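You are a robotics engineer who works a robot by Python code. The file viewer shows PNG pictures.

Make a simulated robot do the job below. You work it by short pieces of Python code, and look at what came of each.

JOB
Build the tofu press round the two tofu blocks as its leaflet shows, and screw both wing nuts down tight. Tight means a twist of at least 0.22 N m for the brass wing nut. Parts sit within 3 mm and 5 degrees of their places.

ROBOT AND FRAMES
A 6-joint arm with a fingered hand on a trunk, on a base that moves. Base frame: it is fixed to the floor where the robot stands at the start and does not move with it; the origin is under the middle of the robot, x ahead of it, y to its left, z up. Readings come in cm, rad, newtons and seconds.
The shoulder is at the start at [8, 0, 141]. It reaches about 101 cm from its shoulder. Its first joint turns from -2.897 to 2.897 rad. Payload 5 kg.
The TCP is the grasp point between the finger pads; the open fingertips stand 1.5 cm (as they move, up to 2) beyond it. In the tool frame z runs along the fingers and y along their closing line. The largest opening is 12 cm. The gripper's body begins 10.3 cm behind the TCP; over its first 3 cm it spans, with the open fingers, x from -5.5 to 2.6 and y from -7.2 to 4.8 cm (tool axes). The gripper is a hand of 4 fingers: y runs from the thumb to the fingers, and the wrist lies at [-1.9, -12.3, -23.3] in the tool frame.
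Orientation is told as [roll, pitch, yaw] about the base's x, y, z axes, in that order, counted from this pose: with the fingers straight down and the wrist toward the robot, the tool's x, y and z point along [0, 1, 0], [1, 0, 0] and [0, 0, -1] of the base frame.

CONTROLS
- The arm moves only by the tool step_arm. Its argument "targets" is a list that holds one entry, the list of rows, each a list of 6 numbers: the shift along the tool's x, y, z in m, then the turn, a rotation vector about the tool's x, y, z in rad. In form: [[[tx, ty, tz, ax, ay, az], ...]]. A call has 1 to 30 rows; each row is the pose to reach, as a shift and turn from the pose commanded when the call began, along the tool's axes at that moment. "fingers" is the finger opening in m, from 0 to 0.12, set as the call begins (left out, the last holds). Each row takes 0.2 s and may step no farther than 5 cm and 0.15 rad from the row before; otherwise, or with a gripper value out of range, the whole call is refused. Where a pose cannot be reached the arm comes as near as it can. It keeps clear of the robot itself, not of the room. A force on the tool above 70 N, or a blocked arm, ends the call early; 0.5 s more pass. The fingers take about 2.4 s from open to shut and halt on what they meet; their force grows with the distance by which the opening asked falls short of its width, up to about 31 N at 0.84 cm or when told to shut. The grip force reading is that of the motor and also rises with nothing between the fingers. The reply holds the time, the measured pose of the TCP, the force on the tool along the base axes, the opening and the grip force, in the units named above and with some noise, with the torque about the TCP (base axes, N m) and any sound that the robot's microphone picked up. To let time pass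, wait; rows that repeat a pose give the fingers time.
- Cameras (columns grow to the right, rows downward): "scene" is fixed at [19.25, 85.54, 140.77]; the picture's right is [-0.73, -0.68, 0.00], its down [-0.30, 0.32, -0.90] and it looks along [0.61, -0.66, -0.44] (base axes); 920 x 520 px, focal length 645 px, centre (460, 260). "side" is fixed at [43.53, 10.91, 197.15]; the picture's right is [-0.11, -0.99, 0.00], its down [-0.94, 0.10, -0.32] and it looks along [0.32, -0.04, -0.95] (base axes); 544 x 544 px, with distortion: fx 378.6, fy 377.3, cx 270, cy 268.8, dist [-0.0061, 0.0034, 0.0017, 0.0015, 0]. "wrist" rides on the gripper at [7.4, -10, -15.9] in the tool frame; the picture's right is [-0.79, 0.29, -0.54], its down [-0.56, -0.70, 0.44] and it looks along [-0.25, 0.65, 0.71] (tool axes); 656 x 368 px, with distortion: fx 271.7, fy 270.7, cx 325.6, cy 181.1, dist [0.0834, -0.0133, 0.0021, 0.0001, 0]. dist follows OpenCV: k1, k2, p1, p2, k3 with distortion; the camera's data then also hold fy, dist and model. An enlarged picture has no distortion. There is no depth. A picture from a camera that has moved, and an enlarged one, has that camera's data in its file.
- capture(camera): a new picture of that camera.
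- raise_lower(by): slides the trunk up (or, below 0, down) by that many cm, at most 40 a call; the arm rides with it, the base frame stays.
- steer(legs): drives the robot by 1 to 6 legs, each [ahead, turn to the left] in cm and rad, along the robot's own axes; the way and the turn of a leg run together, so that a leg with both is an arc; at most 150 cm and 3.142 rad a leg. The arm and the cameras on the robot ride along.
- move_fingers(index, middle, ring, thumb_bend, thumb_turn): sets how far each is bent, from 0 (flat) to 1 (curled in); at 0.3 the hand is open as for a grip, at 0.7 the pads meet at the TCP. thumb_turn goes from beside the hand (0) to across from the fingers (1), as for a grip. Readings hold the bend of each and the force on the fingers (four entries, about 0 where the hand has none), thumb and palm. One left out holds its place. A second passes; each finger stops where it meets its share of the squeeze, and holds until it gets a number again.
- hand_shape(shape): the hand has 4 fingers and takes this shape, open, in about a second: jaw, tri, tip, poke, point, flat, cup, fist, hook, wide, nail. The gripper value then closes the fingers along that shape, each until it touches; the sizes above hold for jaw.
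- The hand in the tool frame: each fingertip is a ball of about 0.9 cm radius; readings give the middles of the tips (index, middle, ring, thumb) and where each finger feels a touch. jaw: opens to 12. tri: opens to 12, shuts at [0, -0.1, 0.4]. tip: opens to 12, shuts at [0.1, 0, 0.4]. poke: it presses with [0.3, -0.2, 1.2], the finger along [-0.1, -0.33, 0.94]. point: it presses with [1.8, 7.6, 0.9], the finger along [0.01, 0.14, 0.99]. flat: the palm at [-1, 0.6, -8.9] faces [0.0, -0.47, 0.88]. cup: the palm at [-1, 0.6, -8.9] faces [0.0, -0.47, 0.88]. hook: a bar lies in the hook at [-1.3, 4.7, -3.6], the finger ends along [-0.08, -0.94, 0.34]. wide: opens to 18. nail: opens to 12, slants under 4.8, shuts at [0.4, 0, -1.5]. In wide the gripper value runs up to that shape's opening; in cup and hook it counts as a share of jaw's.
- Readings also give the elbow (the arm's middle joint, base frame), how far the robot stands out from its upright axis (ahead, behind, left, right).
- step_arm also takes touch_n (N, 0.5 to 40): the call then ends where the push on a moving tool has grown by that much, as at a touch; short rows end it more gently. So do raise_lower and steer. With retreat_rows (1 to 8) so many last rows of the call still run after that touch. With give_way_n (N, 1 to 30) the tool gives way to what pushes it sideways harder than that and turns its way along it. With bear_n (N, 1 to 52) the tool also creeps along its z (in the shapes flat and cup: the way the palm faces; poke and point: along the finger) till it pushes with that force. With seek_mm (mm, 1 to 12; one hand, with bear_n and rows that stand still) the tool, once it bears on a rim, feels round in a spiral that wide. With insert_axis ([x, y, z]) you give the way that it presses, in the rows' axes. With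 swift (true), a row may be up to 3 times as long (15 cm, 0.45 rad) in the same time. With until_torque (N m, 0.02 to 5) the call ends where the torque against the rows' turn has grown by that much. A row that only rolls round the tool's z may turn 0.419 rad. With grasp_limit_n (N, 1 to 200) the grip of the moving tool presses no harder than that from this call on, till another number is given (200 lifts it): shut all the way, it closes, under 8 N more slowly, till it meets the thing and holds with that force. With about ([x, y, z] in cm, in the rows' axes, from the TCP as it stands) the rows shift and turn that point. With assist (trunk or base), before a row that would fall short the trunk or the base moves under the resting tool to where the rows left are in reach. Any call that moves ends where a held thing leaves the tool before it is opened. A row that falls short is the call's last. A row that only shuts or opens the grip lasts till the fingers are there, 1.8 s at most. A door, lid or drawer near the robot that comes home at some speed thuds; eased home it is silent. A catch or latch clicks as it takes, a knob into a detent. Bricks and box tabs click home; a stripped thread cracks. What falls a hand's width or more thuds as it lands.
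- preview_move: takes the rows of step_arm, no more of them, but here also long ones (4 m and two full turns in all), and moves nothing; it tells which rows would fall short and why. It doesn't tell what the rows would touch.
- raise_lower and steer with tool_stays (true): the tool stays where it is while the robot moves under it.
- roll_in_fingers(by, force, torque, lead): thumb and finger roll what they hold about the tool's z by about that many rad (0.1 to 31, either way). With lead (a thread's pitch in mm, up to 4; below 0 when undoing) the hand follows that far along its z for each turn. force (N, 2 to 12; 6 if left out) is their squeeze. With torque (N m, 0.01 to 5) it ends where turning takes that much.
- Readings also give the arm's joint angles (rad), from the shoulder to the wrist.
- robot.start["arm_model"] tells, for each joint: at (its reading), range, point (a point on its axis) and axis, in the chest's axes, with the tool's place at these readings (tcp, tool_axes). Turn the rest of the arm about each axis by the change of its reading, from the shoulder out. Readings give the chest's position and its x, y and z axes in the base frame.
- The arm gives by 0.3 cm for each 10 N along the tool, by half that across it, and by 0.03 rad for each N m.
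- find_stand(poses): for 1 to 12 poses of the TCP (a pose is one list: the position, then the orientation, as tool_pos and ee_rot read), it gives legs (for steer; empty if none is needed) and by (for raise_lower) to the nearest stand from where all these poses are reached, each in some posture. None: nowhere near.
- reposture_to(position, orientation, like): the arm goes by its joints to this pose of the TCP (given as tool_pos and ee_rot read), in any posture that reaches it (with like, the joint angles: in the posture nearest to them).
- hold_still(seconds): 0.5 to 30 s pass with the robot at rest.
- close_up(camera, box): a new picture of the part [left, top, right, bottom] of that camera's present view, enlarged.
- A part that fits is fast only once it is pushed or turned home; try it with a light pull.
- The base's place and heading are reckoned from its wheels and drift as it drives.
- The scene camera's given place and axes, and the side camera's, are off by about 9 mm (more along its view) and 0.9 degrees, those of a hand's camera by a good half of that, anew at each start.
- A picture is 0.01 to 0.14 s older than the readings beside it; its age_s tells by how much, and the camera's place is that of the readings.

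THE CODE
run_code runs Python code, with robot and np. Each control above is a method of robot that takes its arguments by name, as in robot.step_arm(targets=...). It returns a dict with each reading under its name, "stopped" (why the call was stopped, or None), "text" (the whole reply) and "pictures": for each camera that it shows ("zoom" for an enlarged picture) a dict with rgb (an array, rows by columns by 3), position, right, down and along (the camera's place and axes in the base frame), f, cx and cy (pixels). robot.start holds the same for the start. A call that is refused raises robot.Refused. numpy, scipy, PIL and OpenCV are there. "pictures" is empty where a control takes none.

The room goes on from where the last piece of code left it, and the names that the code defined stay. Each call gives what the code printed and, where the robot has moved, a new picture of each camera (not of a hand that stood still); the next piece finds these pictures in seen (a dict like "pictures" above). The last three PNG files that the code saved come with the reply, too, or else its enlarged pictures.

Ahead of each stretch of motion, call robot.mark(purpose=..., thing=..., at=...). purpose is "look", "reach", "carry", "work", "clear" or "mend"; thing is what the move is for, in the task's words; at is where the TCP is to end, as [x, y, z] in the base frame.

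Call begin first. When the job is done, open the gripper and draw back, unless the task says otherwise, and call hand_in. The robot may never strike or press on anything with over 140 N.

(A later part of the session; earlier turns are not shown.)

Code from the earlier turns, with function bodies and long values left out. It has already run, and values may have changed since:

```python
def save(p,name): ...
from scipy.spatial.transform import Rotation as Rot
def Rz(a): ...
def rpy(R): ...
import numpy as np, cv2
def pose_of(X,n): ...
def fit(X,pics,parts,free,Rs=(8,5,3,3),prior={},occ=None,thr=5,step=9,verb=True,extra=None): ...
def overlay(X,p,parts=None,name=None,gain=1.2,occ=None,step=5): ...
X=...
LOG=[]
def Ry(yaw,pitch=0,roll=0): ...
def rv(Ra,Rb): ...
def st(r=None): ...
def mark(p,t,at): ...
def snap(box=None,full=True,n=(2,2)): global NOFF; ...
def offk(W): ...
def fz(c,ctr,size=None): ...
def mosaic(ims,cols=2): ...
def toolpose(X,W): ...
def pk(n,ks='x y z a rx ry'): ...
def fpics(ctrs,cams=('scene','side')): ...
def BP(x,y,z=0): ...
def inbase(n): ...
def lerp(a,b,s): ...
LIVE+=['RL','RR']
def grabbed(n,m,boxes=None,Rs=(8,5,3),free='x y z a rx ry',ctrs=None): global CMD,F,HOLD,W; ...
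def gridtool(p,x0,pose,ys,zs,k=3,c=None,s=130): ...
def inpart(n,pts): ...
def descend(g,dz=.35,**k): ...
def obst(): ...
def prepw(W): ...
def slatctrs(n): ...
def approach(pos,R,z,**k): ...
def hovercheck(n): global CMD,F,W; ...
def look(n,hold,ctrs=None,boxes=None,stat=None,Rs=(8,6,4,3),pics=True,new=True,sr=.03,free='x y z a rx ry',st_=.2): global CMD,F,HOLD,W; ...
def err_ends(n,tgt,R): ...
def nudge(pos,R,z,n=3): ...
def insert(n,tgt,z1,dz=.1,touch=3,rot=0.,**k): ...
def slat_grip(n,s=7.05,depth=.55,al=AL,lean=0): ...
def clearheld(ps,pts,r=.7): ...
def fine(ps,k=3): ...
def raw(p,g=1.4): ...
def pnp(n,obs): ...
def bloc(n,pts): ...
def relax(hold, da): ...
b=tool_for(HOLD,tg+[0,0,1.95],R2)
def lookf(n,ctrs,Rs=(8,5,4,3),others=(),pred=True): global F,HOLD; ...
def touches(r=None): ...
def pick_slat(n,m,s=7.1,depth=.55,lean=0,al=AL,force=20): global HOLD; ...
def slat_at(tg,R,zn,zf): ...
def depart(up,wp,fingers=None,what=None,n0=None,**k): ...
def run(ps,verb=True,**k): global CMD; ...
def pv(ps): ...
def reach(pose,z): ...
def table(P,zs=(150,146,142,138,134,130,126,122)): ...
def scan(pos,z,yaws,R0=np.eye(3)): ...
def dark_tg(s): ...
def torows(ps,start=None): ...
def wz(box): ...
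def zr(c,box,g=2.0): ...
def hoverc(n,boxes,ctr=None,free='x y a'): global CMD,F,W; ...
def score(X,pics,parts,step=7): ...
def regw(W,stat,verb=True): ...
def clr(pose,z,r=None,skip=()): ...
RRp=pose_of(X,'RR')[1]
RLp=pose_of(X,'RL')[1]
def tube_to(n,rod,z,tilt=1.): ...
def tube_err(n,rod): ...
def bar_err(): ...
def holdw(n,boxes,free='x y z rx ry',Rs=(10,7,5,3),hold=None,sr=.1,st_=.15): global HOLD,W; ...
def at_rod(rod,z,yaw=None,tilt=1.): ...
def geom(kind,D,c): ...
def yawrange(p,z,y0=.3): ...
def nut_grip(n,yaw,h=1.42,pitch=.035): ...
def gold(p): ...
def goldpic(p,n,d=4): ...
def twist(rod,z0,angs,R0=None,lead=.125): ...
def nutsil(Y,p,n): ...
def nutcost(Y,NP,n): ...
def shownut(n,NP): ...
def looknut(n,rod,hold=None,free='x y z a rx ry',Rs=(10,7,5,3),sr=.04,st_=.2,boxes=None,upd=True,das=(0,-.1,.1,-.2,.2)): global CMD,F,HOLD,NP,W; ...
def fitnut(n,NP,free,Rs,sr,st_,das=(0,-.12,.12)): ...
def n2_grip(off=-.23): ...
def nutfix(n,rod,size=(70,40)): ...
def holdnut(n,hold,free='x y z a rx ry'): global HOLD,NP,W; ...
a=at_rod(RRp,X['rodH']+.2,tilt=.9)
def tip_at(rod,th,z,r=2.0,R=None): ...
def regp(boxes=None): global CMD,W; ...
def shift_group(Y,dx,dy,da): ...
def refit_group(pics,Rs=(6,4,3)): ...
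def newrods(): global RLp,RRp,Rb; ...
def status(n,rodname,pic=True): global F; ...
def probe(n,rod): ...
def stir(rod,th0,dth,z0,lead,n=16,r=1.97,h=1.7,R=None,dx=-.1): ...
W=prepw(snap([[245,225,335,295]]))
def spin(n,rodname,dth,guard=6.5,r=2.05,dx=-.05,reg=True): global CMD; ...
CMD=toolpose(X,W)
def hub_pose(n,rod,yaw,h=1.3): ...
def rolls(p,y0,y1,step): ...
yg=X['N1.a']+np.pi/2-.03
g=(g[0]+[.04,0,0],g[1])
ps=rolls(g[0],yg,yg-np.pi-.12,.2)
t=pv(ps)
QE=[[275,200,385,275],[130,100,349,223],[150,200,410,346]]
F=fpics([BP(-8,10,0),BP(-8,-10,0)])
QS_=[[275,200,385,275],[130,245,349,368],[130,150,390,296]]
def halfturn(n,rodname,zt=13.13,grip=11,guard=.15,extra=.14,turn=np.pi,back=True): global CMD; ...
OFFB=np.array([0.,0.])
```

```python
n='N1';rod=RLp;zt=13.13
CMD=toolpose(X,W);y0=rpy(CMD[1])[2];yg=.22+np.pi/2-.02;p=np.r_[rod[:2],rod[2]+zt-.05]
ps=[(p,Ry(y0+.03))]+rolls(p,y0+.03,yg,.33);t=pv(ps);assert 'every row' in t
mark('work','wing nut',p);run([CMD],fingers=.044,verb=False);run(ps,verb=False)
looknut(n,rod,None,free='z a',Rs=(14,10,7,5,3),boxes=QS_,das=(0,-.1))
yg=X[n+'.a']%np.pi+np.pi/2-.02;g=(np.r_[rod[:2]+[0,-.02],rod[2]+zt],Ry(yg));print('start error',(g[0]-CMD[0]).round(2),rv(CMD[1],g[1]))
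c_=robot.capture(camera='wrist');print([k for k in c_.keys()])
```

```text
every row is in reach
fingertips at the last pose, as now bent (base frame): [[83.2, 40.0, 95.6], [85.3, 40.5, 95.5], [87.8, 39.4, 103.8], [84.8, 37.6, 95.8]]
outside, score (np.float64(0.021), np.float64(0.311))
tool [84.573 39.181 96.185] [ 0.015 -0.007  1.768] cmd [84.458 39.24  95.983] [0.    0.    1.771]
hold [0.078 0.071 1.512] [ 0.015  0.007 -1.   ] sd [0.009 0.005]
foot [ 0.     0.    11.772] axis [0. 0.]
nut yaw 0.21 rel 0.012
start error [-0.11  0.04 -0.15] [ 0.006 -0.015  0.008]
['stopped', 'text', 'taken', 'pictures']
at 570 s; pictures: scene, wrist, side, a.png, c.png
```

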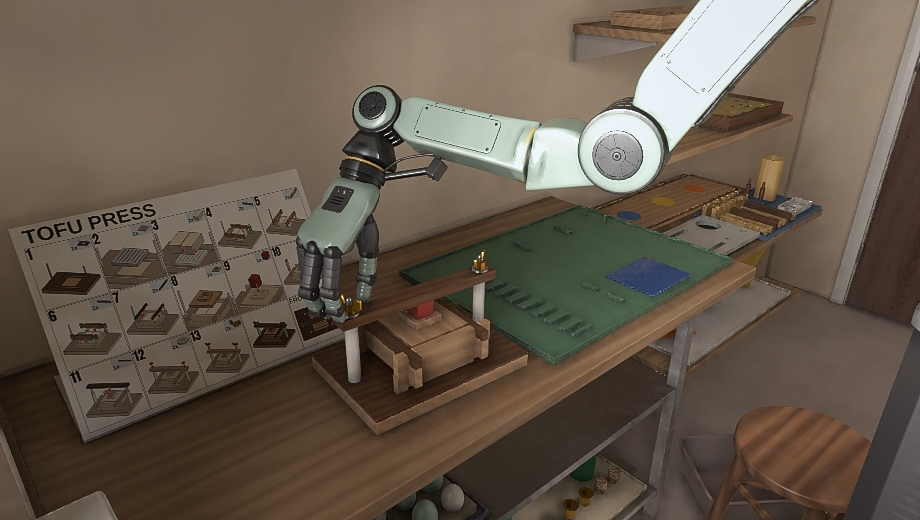

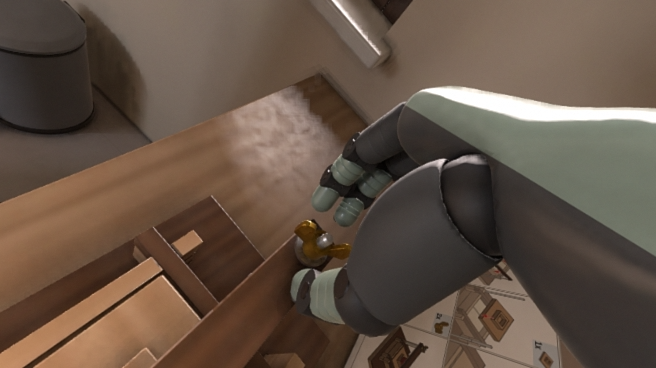

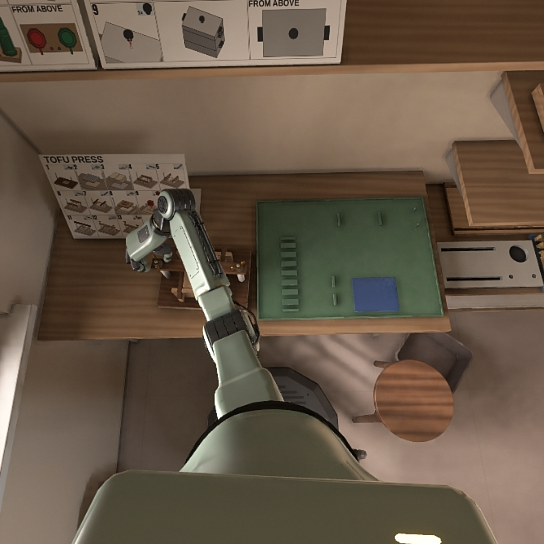

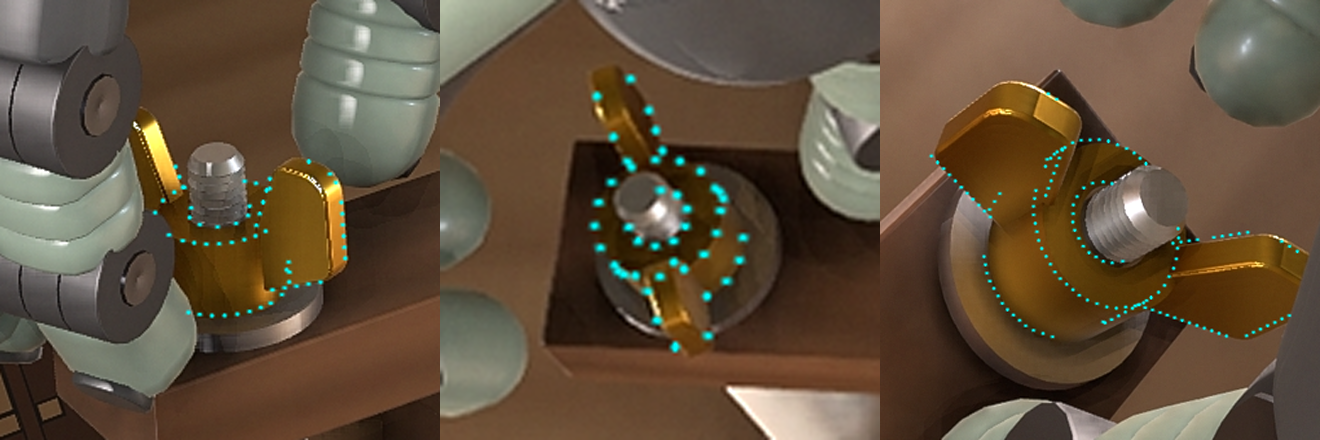

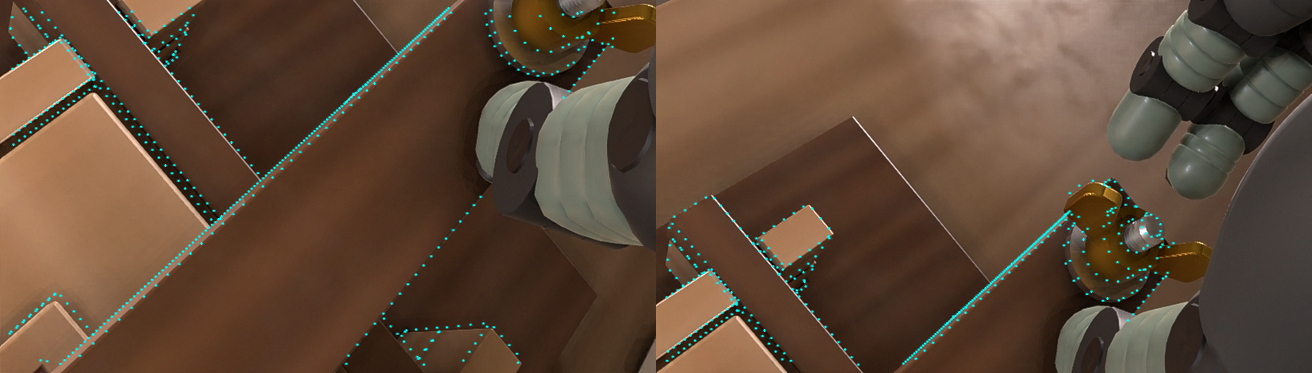

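```python
def refit_all(boxes,parts=('L','RB','BAR','D1','D2','C1','C2','W1','W2','U1','U2'),verb=True):
    global W,F,CMD
    W=prepw(snap(boxes));regw(W,[m for m in LIVE if m!='tray'],False);k=offk(W)
    F=fpics([BP(-4,8,6),BP(-4,-8,6),BP(0,0,8),RLp+[0,0,10],RRp+[0,0,10]])
    fr=[];pr={x:(0,.15 if i<3 else .003) for i,x in enumerate(k)}
    for n in parts:
        ks=pk(n,'x y z' if n[0] in 'WU' else 'x y z a rx ry');fr+=ks;pr.update({x:(X[x],.1 if i<3 else .01) for i,x in enumerate(ks)})
    sd=fit(X,W[1:]+F,[m for m in LIVE if m!='tray'],fr+k,Rs=(8,5,3,3),prior=pr,step=7)
    if verb:
        for n in parts:print(n,*inbase(n))
    tp=toolpose(X,W);print('tool',tp[0],rpy(tp[1]));save(mosaic([overlay(X,p,step=10) for p in W[1:]]),'c.png');return tp
tp=refit_all([[275,200,385,275],[130,245,349,368],[130,150,390,296],[0,245,219,368]]);CMD=tp
save(overlay(X,F[2],step=10),'a.png')
print('start error',(g[0]-CMD[0]).round(2),rv(CMD[1],g[1]))
```

```text
n 8558 med 0.34 inl 0.93
L [ 0.07  -0.131  4.994] [-0.001 -0.002  0.018]
RB [-0.057 -0.076  6.235] [-0.002  0.004  0.029]
BAR [ 0.055 -0.035  9.836] [-0.001 -0.008  3.14 ]
D1 [ 0.018 -6.162  4.407] [ 0.003 -0.012 -1.561]
D2 [-0.062  6.101  4.385] [-0.001  0.057 -1.554]
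C1 [ 6.135 -0.003  2.745] [ 0.    -0.017  0.011]
C2 [-6.209 -0.144  2.805] [0.003 0.025 0.01 ]
W1 [-0.015 11.789 11.442] [0.    0.    0.094]
W2 [ -0.009 -11.826  11.405] [0.    0.    0.094]
U1 [  0.072 -11.776   0.009] [0.    0.    0.094]
U2 [ 0.031 11.756  0.046] [0.    0.    0.094]
tool [84.515 39.229 96.082] [ 0.007 -0.003  1.771]
start error [-0.06 -0.01 -0.05] [ 0.003 -0.007  0.011]
at 570 s; pictures: c.png, a.png
```

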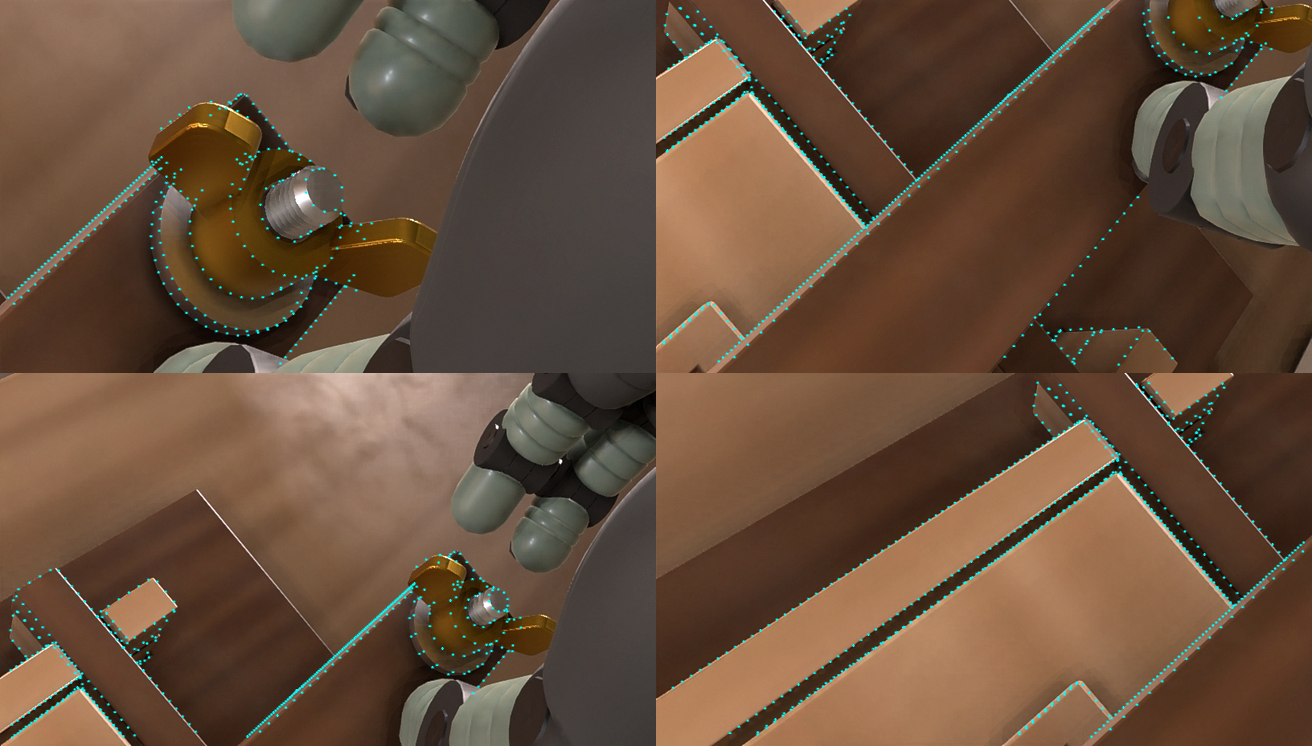

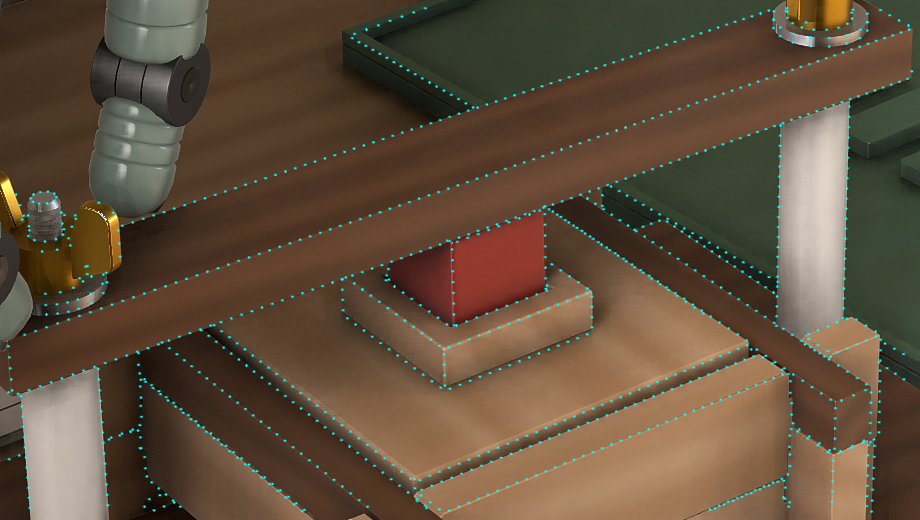

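```python
g=CMD;r=run([g]*4,fingers=0,grasp_limit_n=22)
def rollby(angs):
    g=CMD;return [(g[0],g[1]@Rot.from_rotvec([0,0,a_]).as_matrix()) for a_ in angs]
angs=np.cumsum([.07,.15,.2,.2,.2,.2,.16,.13]+[.09]*21);print(angs[-1])
ps=rollby(angs);t=pv(ps);assert 'every row' in t
y0=rpy(CMD[1])[2]
r=run(ps,until_torque=.14);print('turned',y0-r['ee_rot'][2],[l for l in r['text'].split('\n') if ':' not in l or 'sound' in l])
X['N1.a']=r['ee_rot'][2]+np.pi/2+.2;X['N1.z']-=.04
looknut('N1',RLp,None,free='z a',Rs=(14,10,7,5,3),boxes=[[275,200,385,275],[130,245,349,368],[150,170,410,316]],upd=False,das=(0,-.1,.1,.2))
```

```text
stop None t 573.6 pos [84.46, 39.28, 96.04] rot [0.01, -0.004, 1.767] F [0.9, -2.2, -0.3] M [-0.06, -0.01, 0.01] w 0.62 grip 15.3 [7.0, 8.7, 0.0, 0.0, 14.5, 0.0] 
  tips [[1.24, 0.98, 0.54], [-1.16, 0.88, 0.53], [-3.32, -0.59, -7.64], [-0.03, -1.56, 0.32]] q [-0.398, 0.44, 0.0, 1.232, 0.646, -1.599, -1.422] trunk 154.98 ['mean force: [0.31, -0.58, -0.08]', 'touch: [[0.72, 0.55, 0.52], [-0.72, 0.6, 0.44], -, [-0.02, -0.87, 0.43]]', "joints allow a turn about the tool's z of: [3.84, -1.047]"]
3.199999999999999
every row is in reach
fingertips at the last pose, as now bent (base frame): [[85.8, 38.4, 95.5], [83.4, 38.2, 95.6], [81.2, 39.4, 103.8], [84.2, 40.9, 95.8]]
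stop stopped in row 28: the torque grew by the amount asked; the commanded pose is now the measured one t 581.0 pos [84.4, 39.11, 96.66] rot [0.003, -0.001, -1.25] F [-3.6, -1.7, 2.3] M [0.0, 0.01, -0.05] w 0.29 grip 22.1 [20.0, 37.1, 0.1, 0.0, 23.7, 0.0] 
  tips [[1.05, 0.34, 0.29], [-0.9, 1.1, 0.58], [-3.27, -0.54, -7.68], [0.31, -0.96, 0.2]] q [-0.843, 0.511, 0.0, 1.124, -0.616, -1.873, 1.876] trunk 154.9 ['touch: [[0.83, 0.32, 0.77], [-0.43, 0.74, 1.46], -, [0.21, -0.57, 0.55]]', "joints allow a turn about the tool's z of: [0.873, -4.014]", 'stopped in row 28: the torque grew by the amount asked; the commanded pose is now the measured one']
turned 3.0212792351482918 []
outside, score (np.float64(0.006), np.float64(0.507))
tool [84.431 39.288 96.535] [ 0.003 -0.    -1.25 ] cmd [84.411 39.207 96.57 ] [ 0.003 -0.    -1.252]
hold [0.006 0.054 1.925] [ 0.003  0.    -1.   ] sd [0.013 0.006]
foot [ 0.     0.    11.707] axis [0. 0.]
nut yaw 0.628 rel 0.306
at 581 s; pictures: scene, wrist, side, a.png, c.png
```

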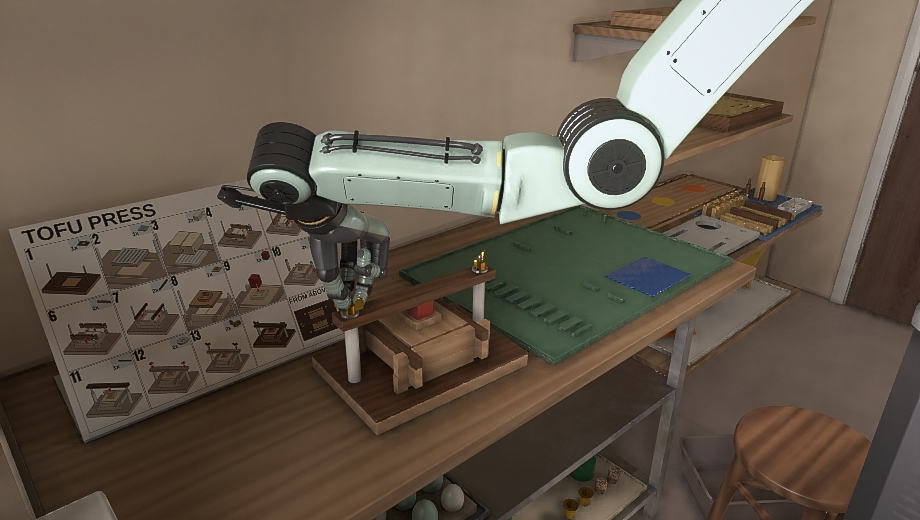

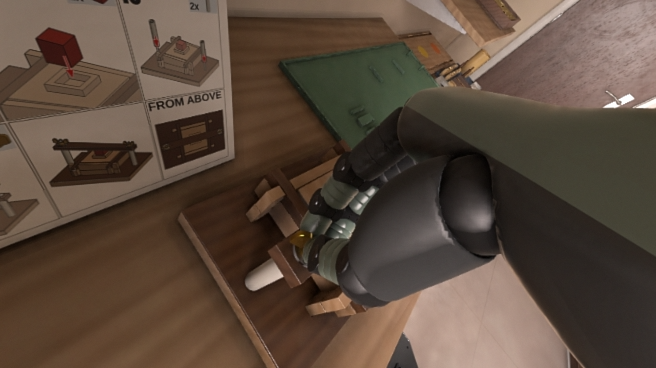

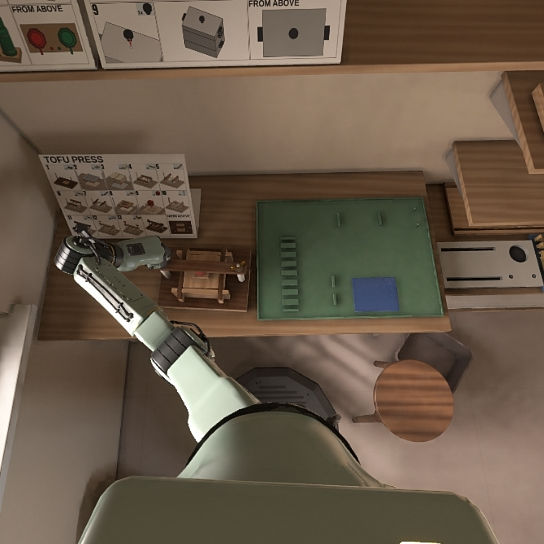

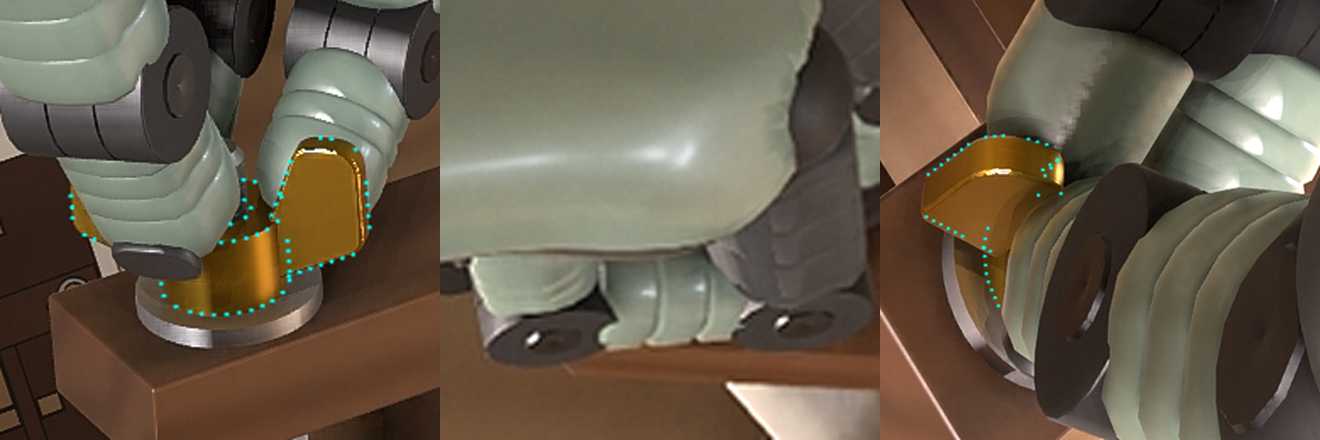

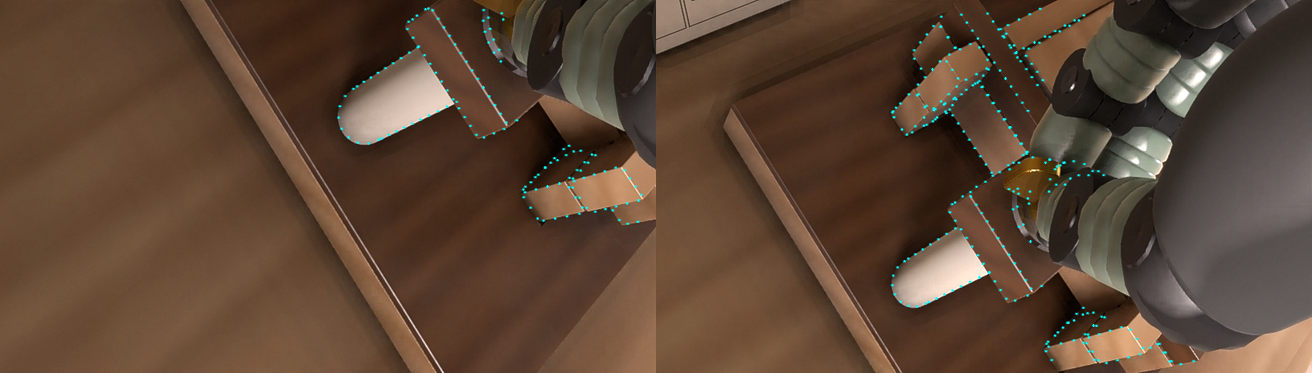

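```python
for r in LOG[-14:]:
    print({k:r.get(k) for k in ['t','stopped','tool_pos','ee_rot','contact_force','moment','gripper_width','finger_force','finger forces']})
w=robot.capture(camera='wrist')['pictures']['wrist']
a=fz('scene',RLp+np.array([0,0,13]),(100,70))
b=fz('side',RLp+np.array([0,0,13]),(90,90))
save(raw(w),'a.png'); save(raw(a),'b.png'); save(raw(b),'c.png')
print(QS_,QE,OFFB)
```

```text
{'t': 542.1, 'stopped': None, 'tool_pos': [84.48, 39.3, 96.08], 'ee_rot': [-0.001, -0.006, -1.333], 'contact_force': [0.3, 0.5, 1.0], 'moment': [0.02, 0.03, 0.0], 'gripper_width': 4.49, 'finger_force': 0.1, 'finger forces': [0.0, 0.0, 0.0, 0.0, 0.0, 0.1]}
{'t': 545.5, 'stopped': None, 'tool_pos': [84.33, 39.43, 96.16], 'ee_rot': [0.001, -0.008, 1.988], 'contact_force': [-0.1, -0.2, -0.2], 'moment': [0.0, 0.01, 0.0], 'gripper_width': 4.51, 'finger_force': 0.1, 'finger forces': [0.1, 0.1, 0.0, 0.0, 0.0, 0.1]}
{'t': 546.3, 'stopped': None, 'tool_pos': [84.6, 39.48, 95.9], 'ee_rot': [0.0, 0.009, 1.913], 'contact_force': [0.0, -1.4, 0.4], 'moment': [-0.02, 0.01, 0.0], 'gripper_width': 4.51, 'finger_force': 0.0, 'finger forces': [0.0, 0.1, 0.0, 0.0, 0.0, 0.1]}
{'t': 548.8, 'stopped': None, 'tool_pos': [84.54, 39.17, 95.93], 'ee_rot': [0.0, 0.007, 1.913], 'contact_force': [0.1, 0.3, 0.6], 'moment': [0.02, -0.02, 0.01], 'gripper_width': 0.92, 'finger_force': 7.7, 'finger forces': [3.2, 3.4, 0.0, 0.2, 5.7, 0.0]}
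{'t': 552.8, 'stopped': None, 'tool_pos': [84.45, 39.21, 95.73], 'ee_rot': [0.01, -0.011, -1.398], 'contact_force': [-2.3, -3.9, 0.1], 'moment': [-0.03, 0.0, 0.03], 'gripper_width': 0.91, 'finger_force': 11.1, 'finger forces': [5.6, 8.4, 0.1, 0.0, 8.0, 0.1]}
{'t': 555.2, 'stopped': None, 'tool_pos': [84.47, 39.2, 95.71], 'ee_rot': [0.013, -0.013, -1.4], 'contact_force': [0.3, 0.1, 0.9], 'moment': [0.01, -0.01, 0.02], 'gripper_width': 4.51, 'finger_force': 0.1, 'finger forces': [0.1, 0.0, 0.1, 0.0, 0.1, 0.0]}
{'t': 558.6, 'stopped': None, 'tool_pos': [84.43, 39.24, 96.19], 'ee_rot': [0.006, 0.0, 1.827], 'contact_force': [-0.3, 0.7, -0.1], 'moment': [-0.01, -0.01, -0.01], 'gripper_width': 4.5, 'finger_force': 0.0, 'finger forces': [0.1, 0.0, 0.0, 0.1, 0.0, 0.0]}
{'t': 559.3, 'stopped': None, 'tool_pos': [84.45, 39.36, 96.01], 'ee_rot': [-0.002, 0.004, 1.797], 'contact_force': [0.3, 0.2, -0.2], 'moment': [0.01, -0.01, 0.04], 'gripper_width': 4.5, 'finger_force': 0.1, 'finger forces': [0.0, 0.0, 0.1, 0.0, 0.0, 0.0]}
{'t': 561.6, 'stopped': None, 'tool_pos': [84.48, 39.36, 95.99], 'ee_rot': [0.0, 0.004, 1.797], 'contact_force': [0.1, 0.3, 0.0], 'moment': [-0.03, 0.02, -0.02], 'gripper_width': 1.0, 'finger_force': 7.9, 'finger forces': [3.5, 2.3, 0.1, 0.1, 4.9, 0.0]}
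{'t': 565.6, 'stopped': None, 'tool_pos': [84.5, 39.08, 95.97], 'ee_rot': [0.011, -0.005, -1.512], 'contact_force': [-1.3, -3.9, 0.2], 'moment': [-0.03, -0.01, 0.05], 'gripper_width': 0.65, 'finger_force': 11.0, 'finger forces': [5.7, 6.8, 0.0, 0.1, 8.0, 0.0]}
{'t': 567.2, 'stopped': None, 'tool_pos': [84.52, 39.39, 96.04], 'ee_rot': [0.003, 0.0, -1.511], 'contact_force': [0.3, -0.7, 0.2], 'moment': [-0.02, 0.01, 0.0], 'gripper_width': 4.47, 'finger_force': 0.0, 'finger forces': [0.0, 0.1, 0.0, 0.0, 0.0, 0.0]}
{'t': 570.5, 'stopped': None, 'tool_pos': [84.42, 39.3, 96.04], 'ee_rot': [0.01, -0.002, 1.768], 'contact_force': [-0.2, -0.4, 0.3], 'moment': [0.01, 0.01, 0.03], 'gripper_width': 4.47, 'finger_force': 0.1, 'finger forces': [0.0, 0.0, 0.1, 0.0, 0.0, 0.1]}
{'t': 573.6, 'stopped': None, 'tool_pos': [84.46, 39.28, 96.04], 'ee_rot': [0.01, -0.004, 1.767], 'contact_force': [0.9, -2.2, -0.3], 'moment': [-0.06, -0.01, 0.01], 'gripper_width': 0.62, 'finger_force': 15.3, 'finger forces': [7.0, 8.7, 0.0, 0.0, 14.5, 0.0]}
{'t': 581.0, 'stopped': 'stopped in row 28: the torque grew by the amount asked; the commanded pose is now the measured one', 'tool_pos': [84.4, 39.11, 96.66], 'ee_rot': [0.003, -0.001, -1.25], 'contact_force': [-3.6, -1.7, 2.3], 'moment': [0.0, 0.01, -0.05], 'gripper_width': 0.29, 'finger_force': 22.1, 'finger forces': [20.0, 37.1, 0.1, 0.0, 23.7, 0.0]}
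Traceback (most recent call last):
  File "code265", line 4, in <module>
    a=fz('scene',RLp+np.array([0,0,13]),(100,70))
  File "code21", line 25, in fz
    u=proj(camof(X,base_),ctr)[0];Hh,Ww=base_['rgb'].shape[:2];w=size or int(np.ceil(Ww/6));hh=int(np.ceil(w*Hh/Ww))
                                                                                                           ~~~~^~~
TypeError: unsupported operand type(s) for /: 'tuple' and 'int'
at 581 s; pictures: none, as the robot has not moved
```

```python
a=fz('scene',RLp+np.array([0,0,13]),110)
b=fz('side',RLp+np.array([0,0,13]),90)
save(raw(w),'a.png'); save(raw(a),'b.png'); save(raw(b),'c.png')
print(QS_,QE,OFFB)
```

```text
[[275, 200, 385, 275], [130, 245, 349, 368], [130, 150, 390, 296]] [[275, 200, 385, 275], [130, 100, 349, 223], [150, 200, 410, 346]] [0. 0.]
at 581 s; pictures: a.png, b.png, c.png
```

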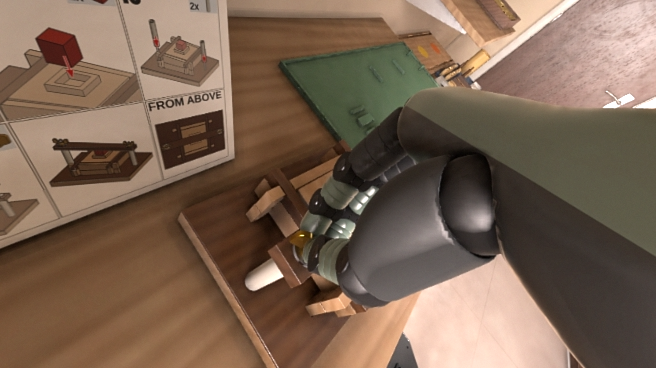

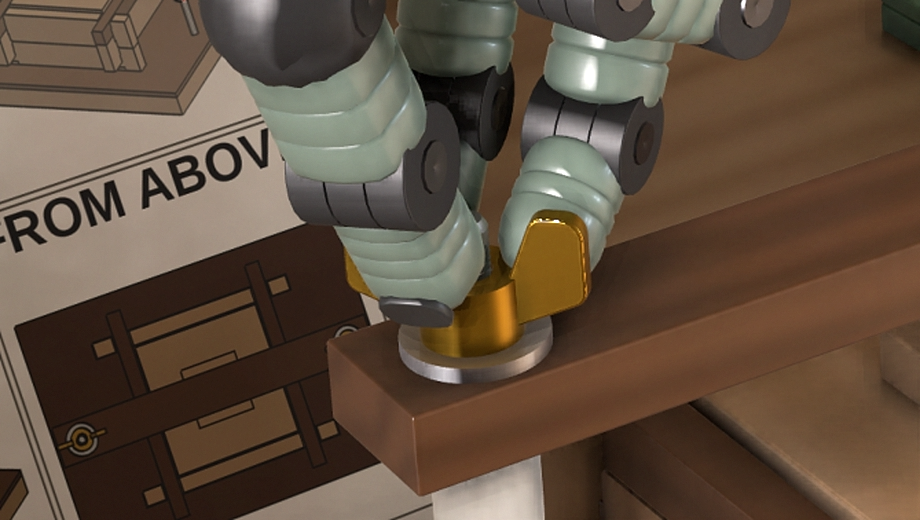

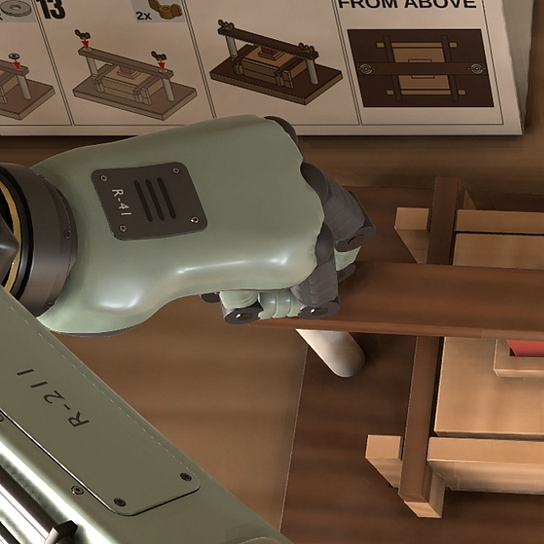

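```python
seenw=set()
for r in LOG[::-1]:
    if r.get('shape')=='tri' and 'fingertips' in r:
        k=round(r['gripper_width']*3)
        if k in seenw: continue
        seenw.add(k)
        print(r['t'],r['gripper_width'],r['finger_force'],r['fingertips'],r['bend'],r['touch'])
p=np.r_[RLp[:2],96.3]
for y1 in (-1.7,-1.9,-2.05):
    print(y1); pv([(p,Ry(y)) for y in np.linspace(-1.3,y1,8)])
print(RLp,RRp,pose_of(X,'N1')[0],pose_of(X,'N2')[0])
```

```text
581.0 0.29 22.1 [[1.05, 0.34, 0.29], [-0.9, 1.1, 0.58], [-3.27, -0.54, -7.68], [0.31, -0.96, 0.2]] [0.71, 0.68, 1.0, 0.67, 1.0] [[0.83, 0.32, 0.77], [-0.43, 0.74, 1.46], None, [0.21, -0.57, 0.55]]
573.6 0.62 15.3 [[1.24, 0.98, 0.54], [-1.16, 0.88, 0.53], [-3.32, -0.59, -7.64], [-0.03, -1.56, 0.32]] [0.69, 0.7, 1.0, 0.66, 1.0] [[0.72, 0.55, 0.52], [-0.72, 0.6, 0.44], None, [-0.02, -0.87, 0.43]]
Traceback (most recent call last):
  File "code267", line 7, in <module>
    print(r['t'],r['gripper_width'],r['finger_force'],r['fingertips'],r['bend'],r['touch'])
                                                                                ~^^^^^^^^^
KeyError: 'touch'
at 581 s; pictures: none, as the robot has not moved
```

```python
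seenw=set()
for r in LOG[::-1]:
    if r.get('shape')=='tri' and 'fingertips' in r:
        k=round(r['gripper_width']*3)
        if k in seenw: continue
        seenw.add(k)
        print(r['t'],r['gripper_width'],r['finger_force'],r['fingertips'],r['bend'],r.get('touch'))
p=np.r_[RLp[:2],96.3]
for y1 in (-1.7,-1.9,-2.05):
    print(y1); print(pv([(p,Ry(y)) for y in np.linspace(-1.3,y1,8)]))
print(RLp,RRp,pose_of(X,'N1')[0],pose_of(X,'N2')[0])
```

```text
581.0 0.29 22.1 [[1.05, 0.34, 0.29], [-0.9, 1.1, 0.58], [-3.27, -0.54, -7.68], [0.31, -0.96, 0.2]] [0.71, 0.68, 1.0, 0.67, 1.0] [[0.83, 0.32, 0.77], [-0.43, 0.74, 1.46], None, [0.21, -0.57, 0.55]]
573.6 0.62 15.3 [[1.24, 0.98, 0.54], [-1.16, 0.88, 0.53], [-3.32, -0.59, -7.64], [-0.03, -1.56, 0.32]] [0.69, 0.7, 1.0, 0.66, 1.0] [[0.72, 0.55, 0.52], [-0.72, 0.6, 0.44], None, [-0.02, -0.87, 0.43]]
570.5 4.47 0.1 [[1.09, 3.08, 0.48], [-1.12, 3.1, 0.4], [-3.34, -0.89, -6.49], [0.05, -3.24, 0.3]] [0.56, 0.55, 0.95, 0.55, 1.0] None
561.6 1.0 7.9 [[1.05, 1.1, 0.46], [-1.06, 0.92, 0.35], [-3.31, -0.78, -6.7], [0.04, -1.8, 0.21]] [0.69, 0.7, 0.96, 0.64, 1.0] [[0.81, 0.44, 0.45], [-0.49, 0.54, 0.43], None, [0.14, -1.02, 0.35]]
559.3 4.5 0.1 [[1.09, 3.12, 0.49], [-1.05, 3.13, 0.41], [-3.3, -0.74, -6.54], [0.02, -3.18, 0.3]] [0.55, 0.56, 0.95, 0.55, 1.0] None
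506.0 10.91 0.0 [[1.1, 6.27, 0.65], [-1.25, 6.25, 0.38], [-3.32, -0.88, -6.5], [-0.01, -6.63, 0.27]] [0.32, 0.34, 0.95, 0.34, 0.98] None
460.4 2.43 0.1 [[1.17, 2.05, 0.41], [-1.14, 2.03, 0.44], [-3.2, -0.84, -6.58], [0.04, -2.05, 0.34]] [0.63, 0.63, 0.95, 0.62, 1.0] None
438.7 1.48 0.1 [[1.15, 1.57, 0.54], [-1.2, 1.6, 0.47], [-3.25, -0.85, -6.55], [-0.03, -1.84, 0.42]] [0.65, 0.65, 0.95, 0.65, 1.0] [None, None, None, [0.5, -2.18, 1.58]]
422.9 2.64 0.1 [[1.06, 2.25, 0.51], [-1.1, 2.21, 0.56], [-3.32, -0.95, -6.62], [-0.02, -2.28, 0.33]] [0.61, 0.61, 0.95, 0.61, 1.0] None
396.0 11.2 0.1 [[1.13, 6.6, 0.53], [-1.25, 6.24, 0.5], [-3.33, -0.82, -6.56], [0.11, -6.9, 0.25]] [0.31, 0.34, 0.95, 0.33, 0.97] None
336.2 2.84 20.3 [[1.15, 2.13, 0.41], [-1.07, 2.19, 0.35], [-3.3, -0.48, -7.85], [0.01, -2.45, 0.31]] [0.62, 0.62, 1.0, 0.59, 1.0] [[1.14, 1.5, 0.33], [-0.97, 1.48, 0.29], None, [0.11, -1.74, 0.28]]
263.7 3.97 0.1 [[1.24, 2.89, 0.52], [-1.11, 2.91, 0.5], [-3.26, -0.89, -6.53], [0.0, -3.02, 0.37]] [0.57, 0.57, 0.95, 0.57, 1.0] None
247.1 5.46 0.1 [[1.12, 3.61, 0.46], [-1.09, 3.61, 0.42], [-3.3, -0.81, -6.63], [-0.02, -3.82, 0.41]] [0.51, 0.52, 0.95, 0.51, 1.0] None
234.1 5.71 0.0 [[1.18, 3.88, 0.51], [-1.25, 3.87, 0.46], [-3.33, -0.87, -6.58], [-0.02, -3.95, 0.42]] [0.5, 0.5, 0.95, 0.51, 1.0] None
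227.9 1.83 0.0 [[1.17, 1.85, 0.37], [-1.16, 1.82, 0.56], [-3.33, -0.87, -6.58], [0.01, -2.09, 0.35]] [0.64, 0.64, 0.95, 0.64, 1.0] None
178.7 2.13 0.1 [[1.08, 1.97, 0.33], [-1.13, 1.9, 0.53], [-3.35, -0.77, -6.52], [0.03, -2.01, 0.3]] [0.63, 0.64, 0.95, 0.63, 1.0] None
68.8 11.51 0.0 [[1.08, 6.94, 0.37], [-1.2, 6.99, 0.46], [-3.3, -0.69, -5.93], [0.32, -7.1, 0.19]] [0.29, 0.3, 0.92, 0.33, 0.96] None
67.0 10.83 0.1 [[1.1, 6.32, 0.48], [-1.12, 6.34, 0.55], [-3.34, -0.84, -6.7], [-0.01, -6.42, 0.42]] [0.34, 0.34, 0.95, 0.34, 0.98] None
61.1 9.11 4.8 [[1.1, 5.27, 0.44], [-1.16, 5.26, 0.51], [-3.33, -0.57, -7.6], [0.05, -5.6, 0.44]] [0.41, 0.41, 1.0, 0.38, 0.99] [[1.19, 4.58, 0.44], [-1.1, 4.65, 0.39], None, [0.09, -4.81, 0.38]]
19.4 9.18 13.9 [[1.09, 5.53, 0.59], [-1.11, 5.42, 0.49], [-3.29, -0.8, -6.99], [0.02, -5.49, 0.39]] [0.39, 0.39, 0.98, 0.4, 0.99] [[1.07, 4.92, 0.51], [-1.07, 4.91, 0.53], None, [0.03, -4.71, 0.41]]
-1.7
every row is in reach
fingertips at the last pose, as now bent (base frame): [[85.7, 38.8, 95.9], [83.7, 38.4, 95.6], [81.5, 40.3, 103.9], [85.1, 40.3, 96.0]]
every row is in reach
fingertips at the last pose, as now bent (base frame): [[85.7, 38.8, 95.9], [83.7, 38.4, 95.6], [81.5, 40.3, 103.9], [85.1, 40.3, 96.0]]
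-1.9
every row is in reach
fingertips at the last pose, as now bent (base frame): [[85.6, 38.6, 95.9], [83.5, 38.6, 95.6], [81.7, 40.9, 103.9], [85.3, 40.2, 96.0]]
every row is in reach
fingertips at the last pose, as now bent (base frame): [[85.6, 38.6, 95.9], [83.5, 38.6, 95.6], [81.7, 40.9, 103.9], [85.3, 40.2, 96.0]]
-2.05
every row is in reach
fingertips at the last pose, as now bent (base frame): [[85.5, 38.5, 95.9], [83.4, 38.8, 95.6], [82.0, 41.3, 103.9], [85.4, 40.1, 96.0]]
every row is in reach
fingertips at the last pose, as now bent (base frame): [[85.5, 38.5, 95.9], [83.4, 38.8, 95.6], [82.0, 41.3, 103.9], [85.4, 40.1, 96.0]]
[84.458 39.24  82.903] [80.492 15.943 82.903] [[ 0.809 -0.587  0.   ]
 [ 0.587  0.809  0.   ]
 [ 0.     0.     1.   ]] [[ 0.344  0.939  0.   ]
 [-0.939  0.344  0.   ]
 [ 0.     0.     1.   ]]
at 581 s; pictures: scene, wrist, side
```

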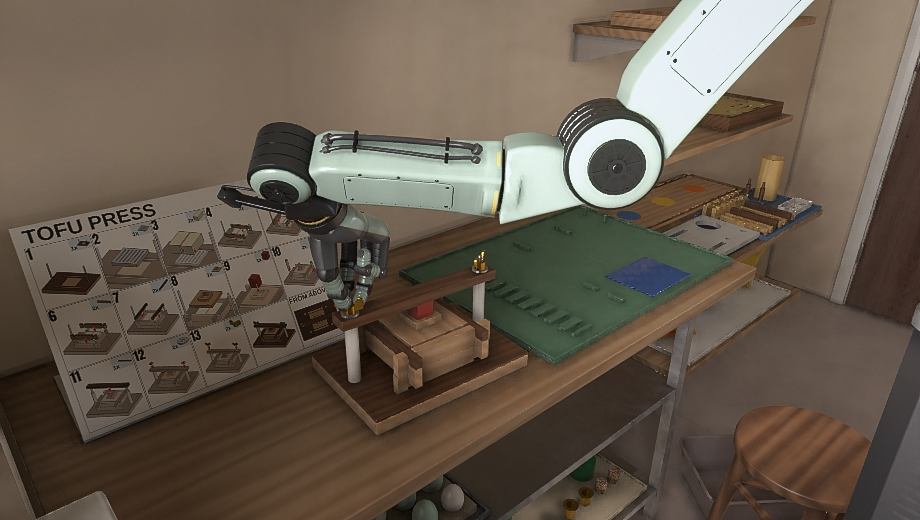

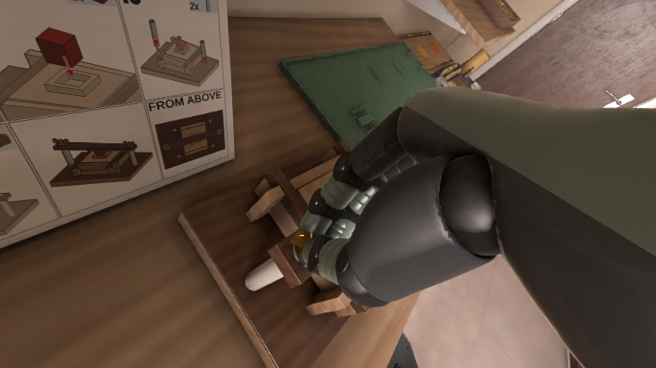

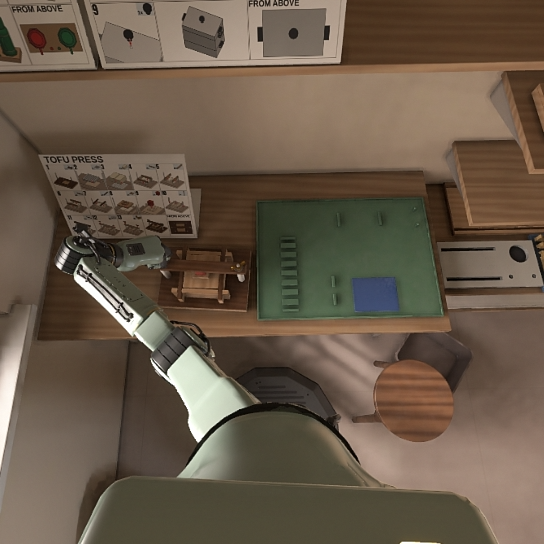

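```python
AX=np.array([-0.57,-0.10,0.0])
def wingpose(rod,yaw,z):
    R=Ry(yaw); return (np.r_[rod[:2],z]-R@AX,R)
zL=RLp[2]+11.707+1.72
y0=rpy(CMD[1])[2]; y1=1.76
p0=np.r_[RLp[:2],zL+0.12]
pe,Re=wingpose(RLp,y1,zL)
ys=[y0+0.13]+list(np.linspace(y0+0.13,y1-0.44,9)[1:])
ps=[(p0,Ry(y)) for y in ys]
for f,d in zip((0.3,0.62,0.88,1.0),(0.30,0.17,0.06,0.0)):
    ps.append((p0+(pe-p0)*f,Ry(y1-d)))
print(np.round(np.diff([y0]+[rpy(R)[2] for p,R in ps]),3),pe)
t=pv(ps)
assert 'every row' in t
mark('work','left wing nut',pe)
run([CMD],fingers=0.044,verb=False)
st()
run(ps)
looknut('N1',RLp,None,free='z a',Rs=(10,7,5,3),boxes=QS_,upd=False,das=(0,-0.1,0.1))
print(CMD[0],rpy(CMD[1]),toolpose(X,W)[0],rpy(toolpose(X,W)[1]))
```

```text
[0.13  0.305 0.305 0.305 0.305 0.305 0.305 0.305 0.305 0.14  0.13  0.11  0.06 ] [83.88  39.231 96.33 ]
every row is in reach
fingertips at the last pose, as now bent (base frame): [[83.0, 39.5, 95.9], [84.8, 40.6, 95.6], [87.4, 39.5, 103.9], [84.0, 38.3, 96.0]]
stop None t 583.3 pos [84.51, 39.21, 96.55] rot [0.003, -0.001, -1.249] F [-0.3, 0.4, -0.3] M [-0.02, 0.02, 0.0] w 4.43 grip 0.2 [0.0, 0.0, 0.0, 0.1, 0.0, 0.1] 
  tips [[1.15, 3.01, 0.56], [-1.07, 3.1, 0.44], [-3.35, -0.84, -6.67], [0.03, -3.2, 0.29]] q [-0.843, 0.51, 0.0, 1.127, -0.616, -1.871, 1.874] trunk 154.97 ['mean force: [-0.54, -0.71, 2.2]', "joints allow a turn about the tool's z of: [0.873, -4.189]"]
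stop None t 586.7 pos [84.11, 39.48, 96.12] rot [0.0, 0.001, 1.763] F [-0.2, 0.5, -0.5] M [-0.01, 0.01, -0.01] w 4.41 grip 0.0 [0.0, 0.1, 0.0, 0.0, 0.0, 0.0] 
  tips [[1.15, 3.01, 0.56], [-1.07, 3.1, 0.44], [-3.35, -0.84, -6.67], [0.03, -3.2, 0.29]] q [-0.405, 0.422, 0.0, 1.267, 0.639, -1.597, -1.41] trunk 154.97 ["joints allow a turn about the tool's z of: [3.84, -1.222]"]
outside, score (np.float64(0.018), np.float64(0.554))
tool [84.109 39.314 96.297] [-0.003  0.002  1.763] cmd [83.88  39.231 96.33 ] [0.   0.   1.76]
hold [-0.324 -0.135  1.664] [-0.003 -0.002 -1.   ] sd [0.009 0.005]
foot [ 0.     0.    11.731] axis [0. 0.]
nut yaw 0.642 rel 0.45
[83.88  39.231 96.33 ] [0.   0.   1.76] [84.109 39.314 96.297] [-0.003  0.002  1.763]
at 587 s; pictures: scene, wrist, side, a.png, c.png
```

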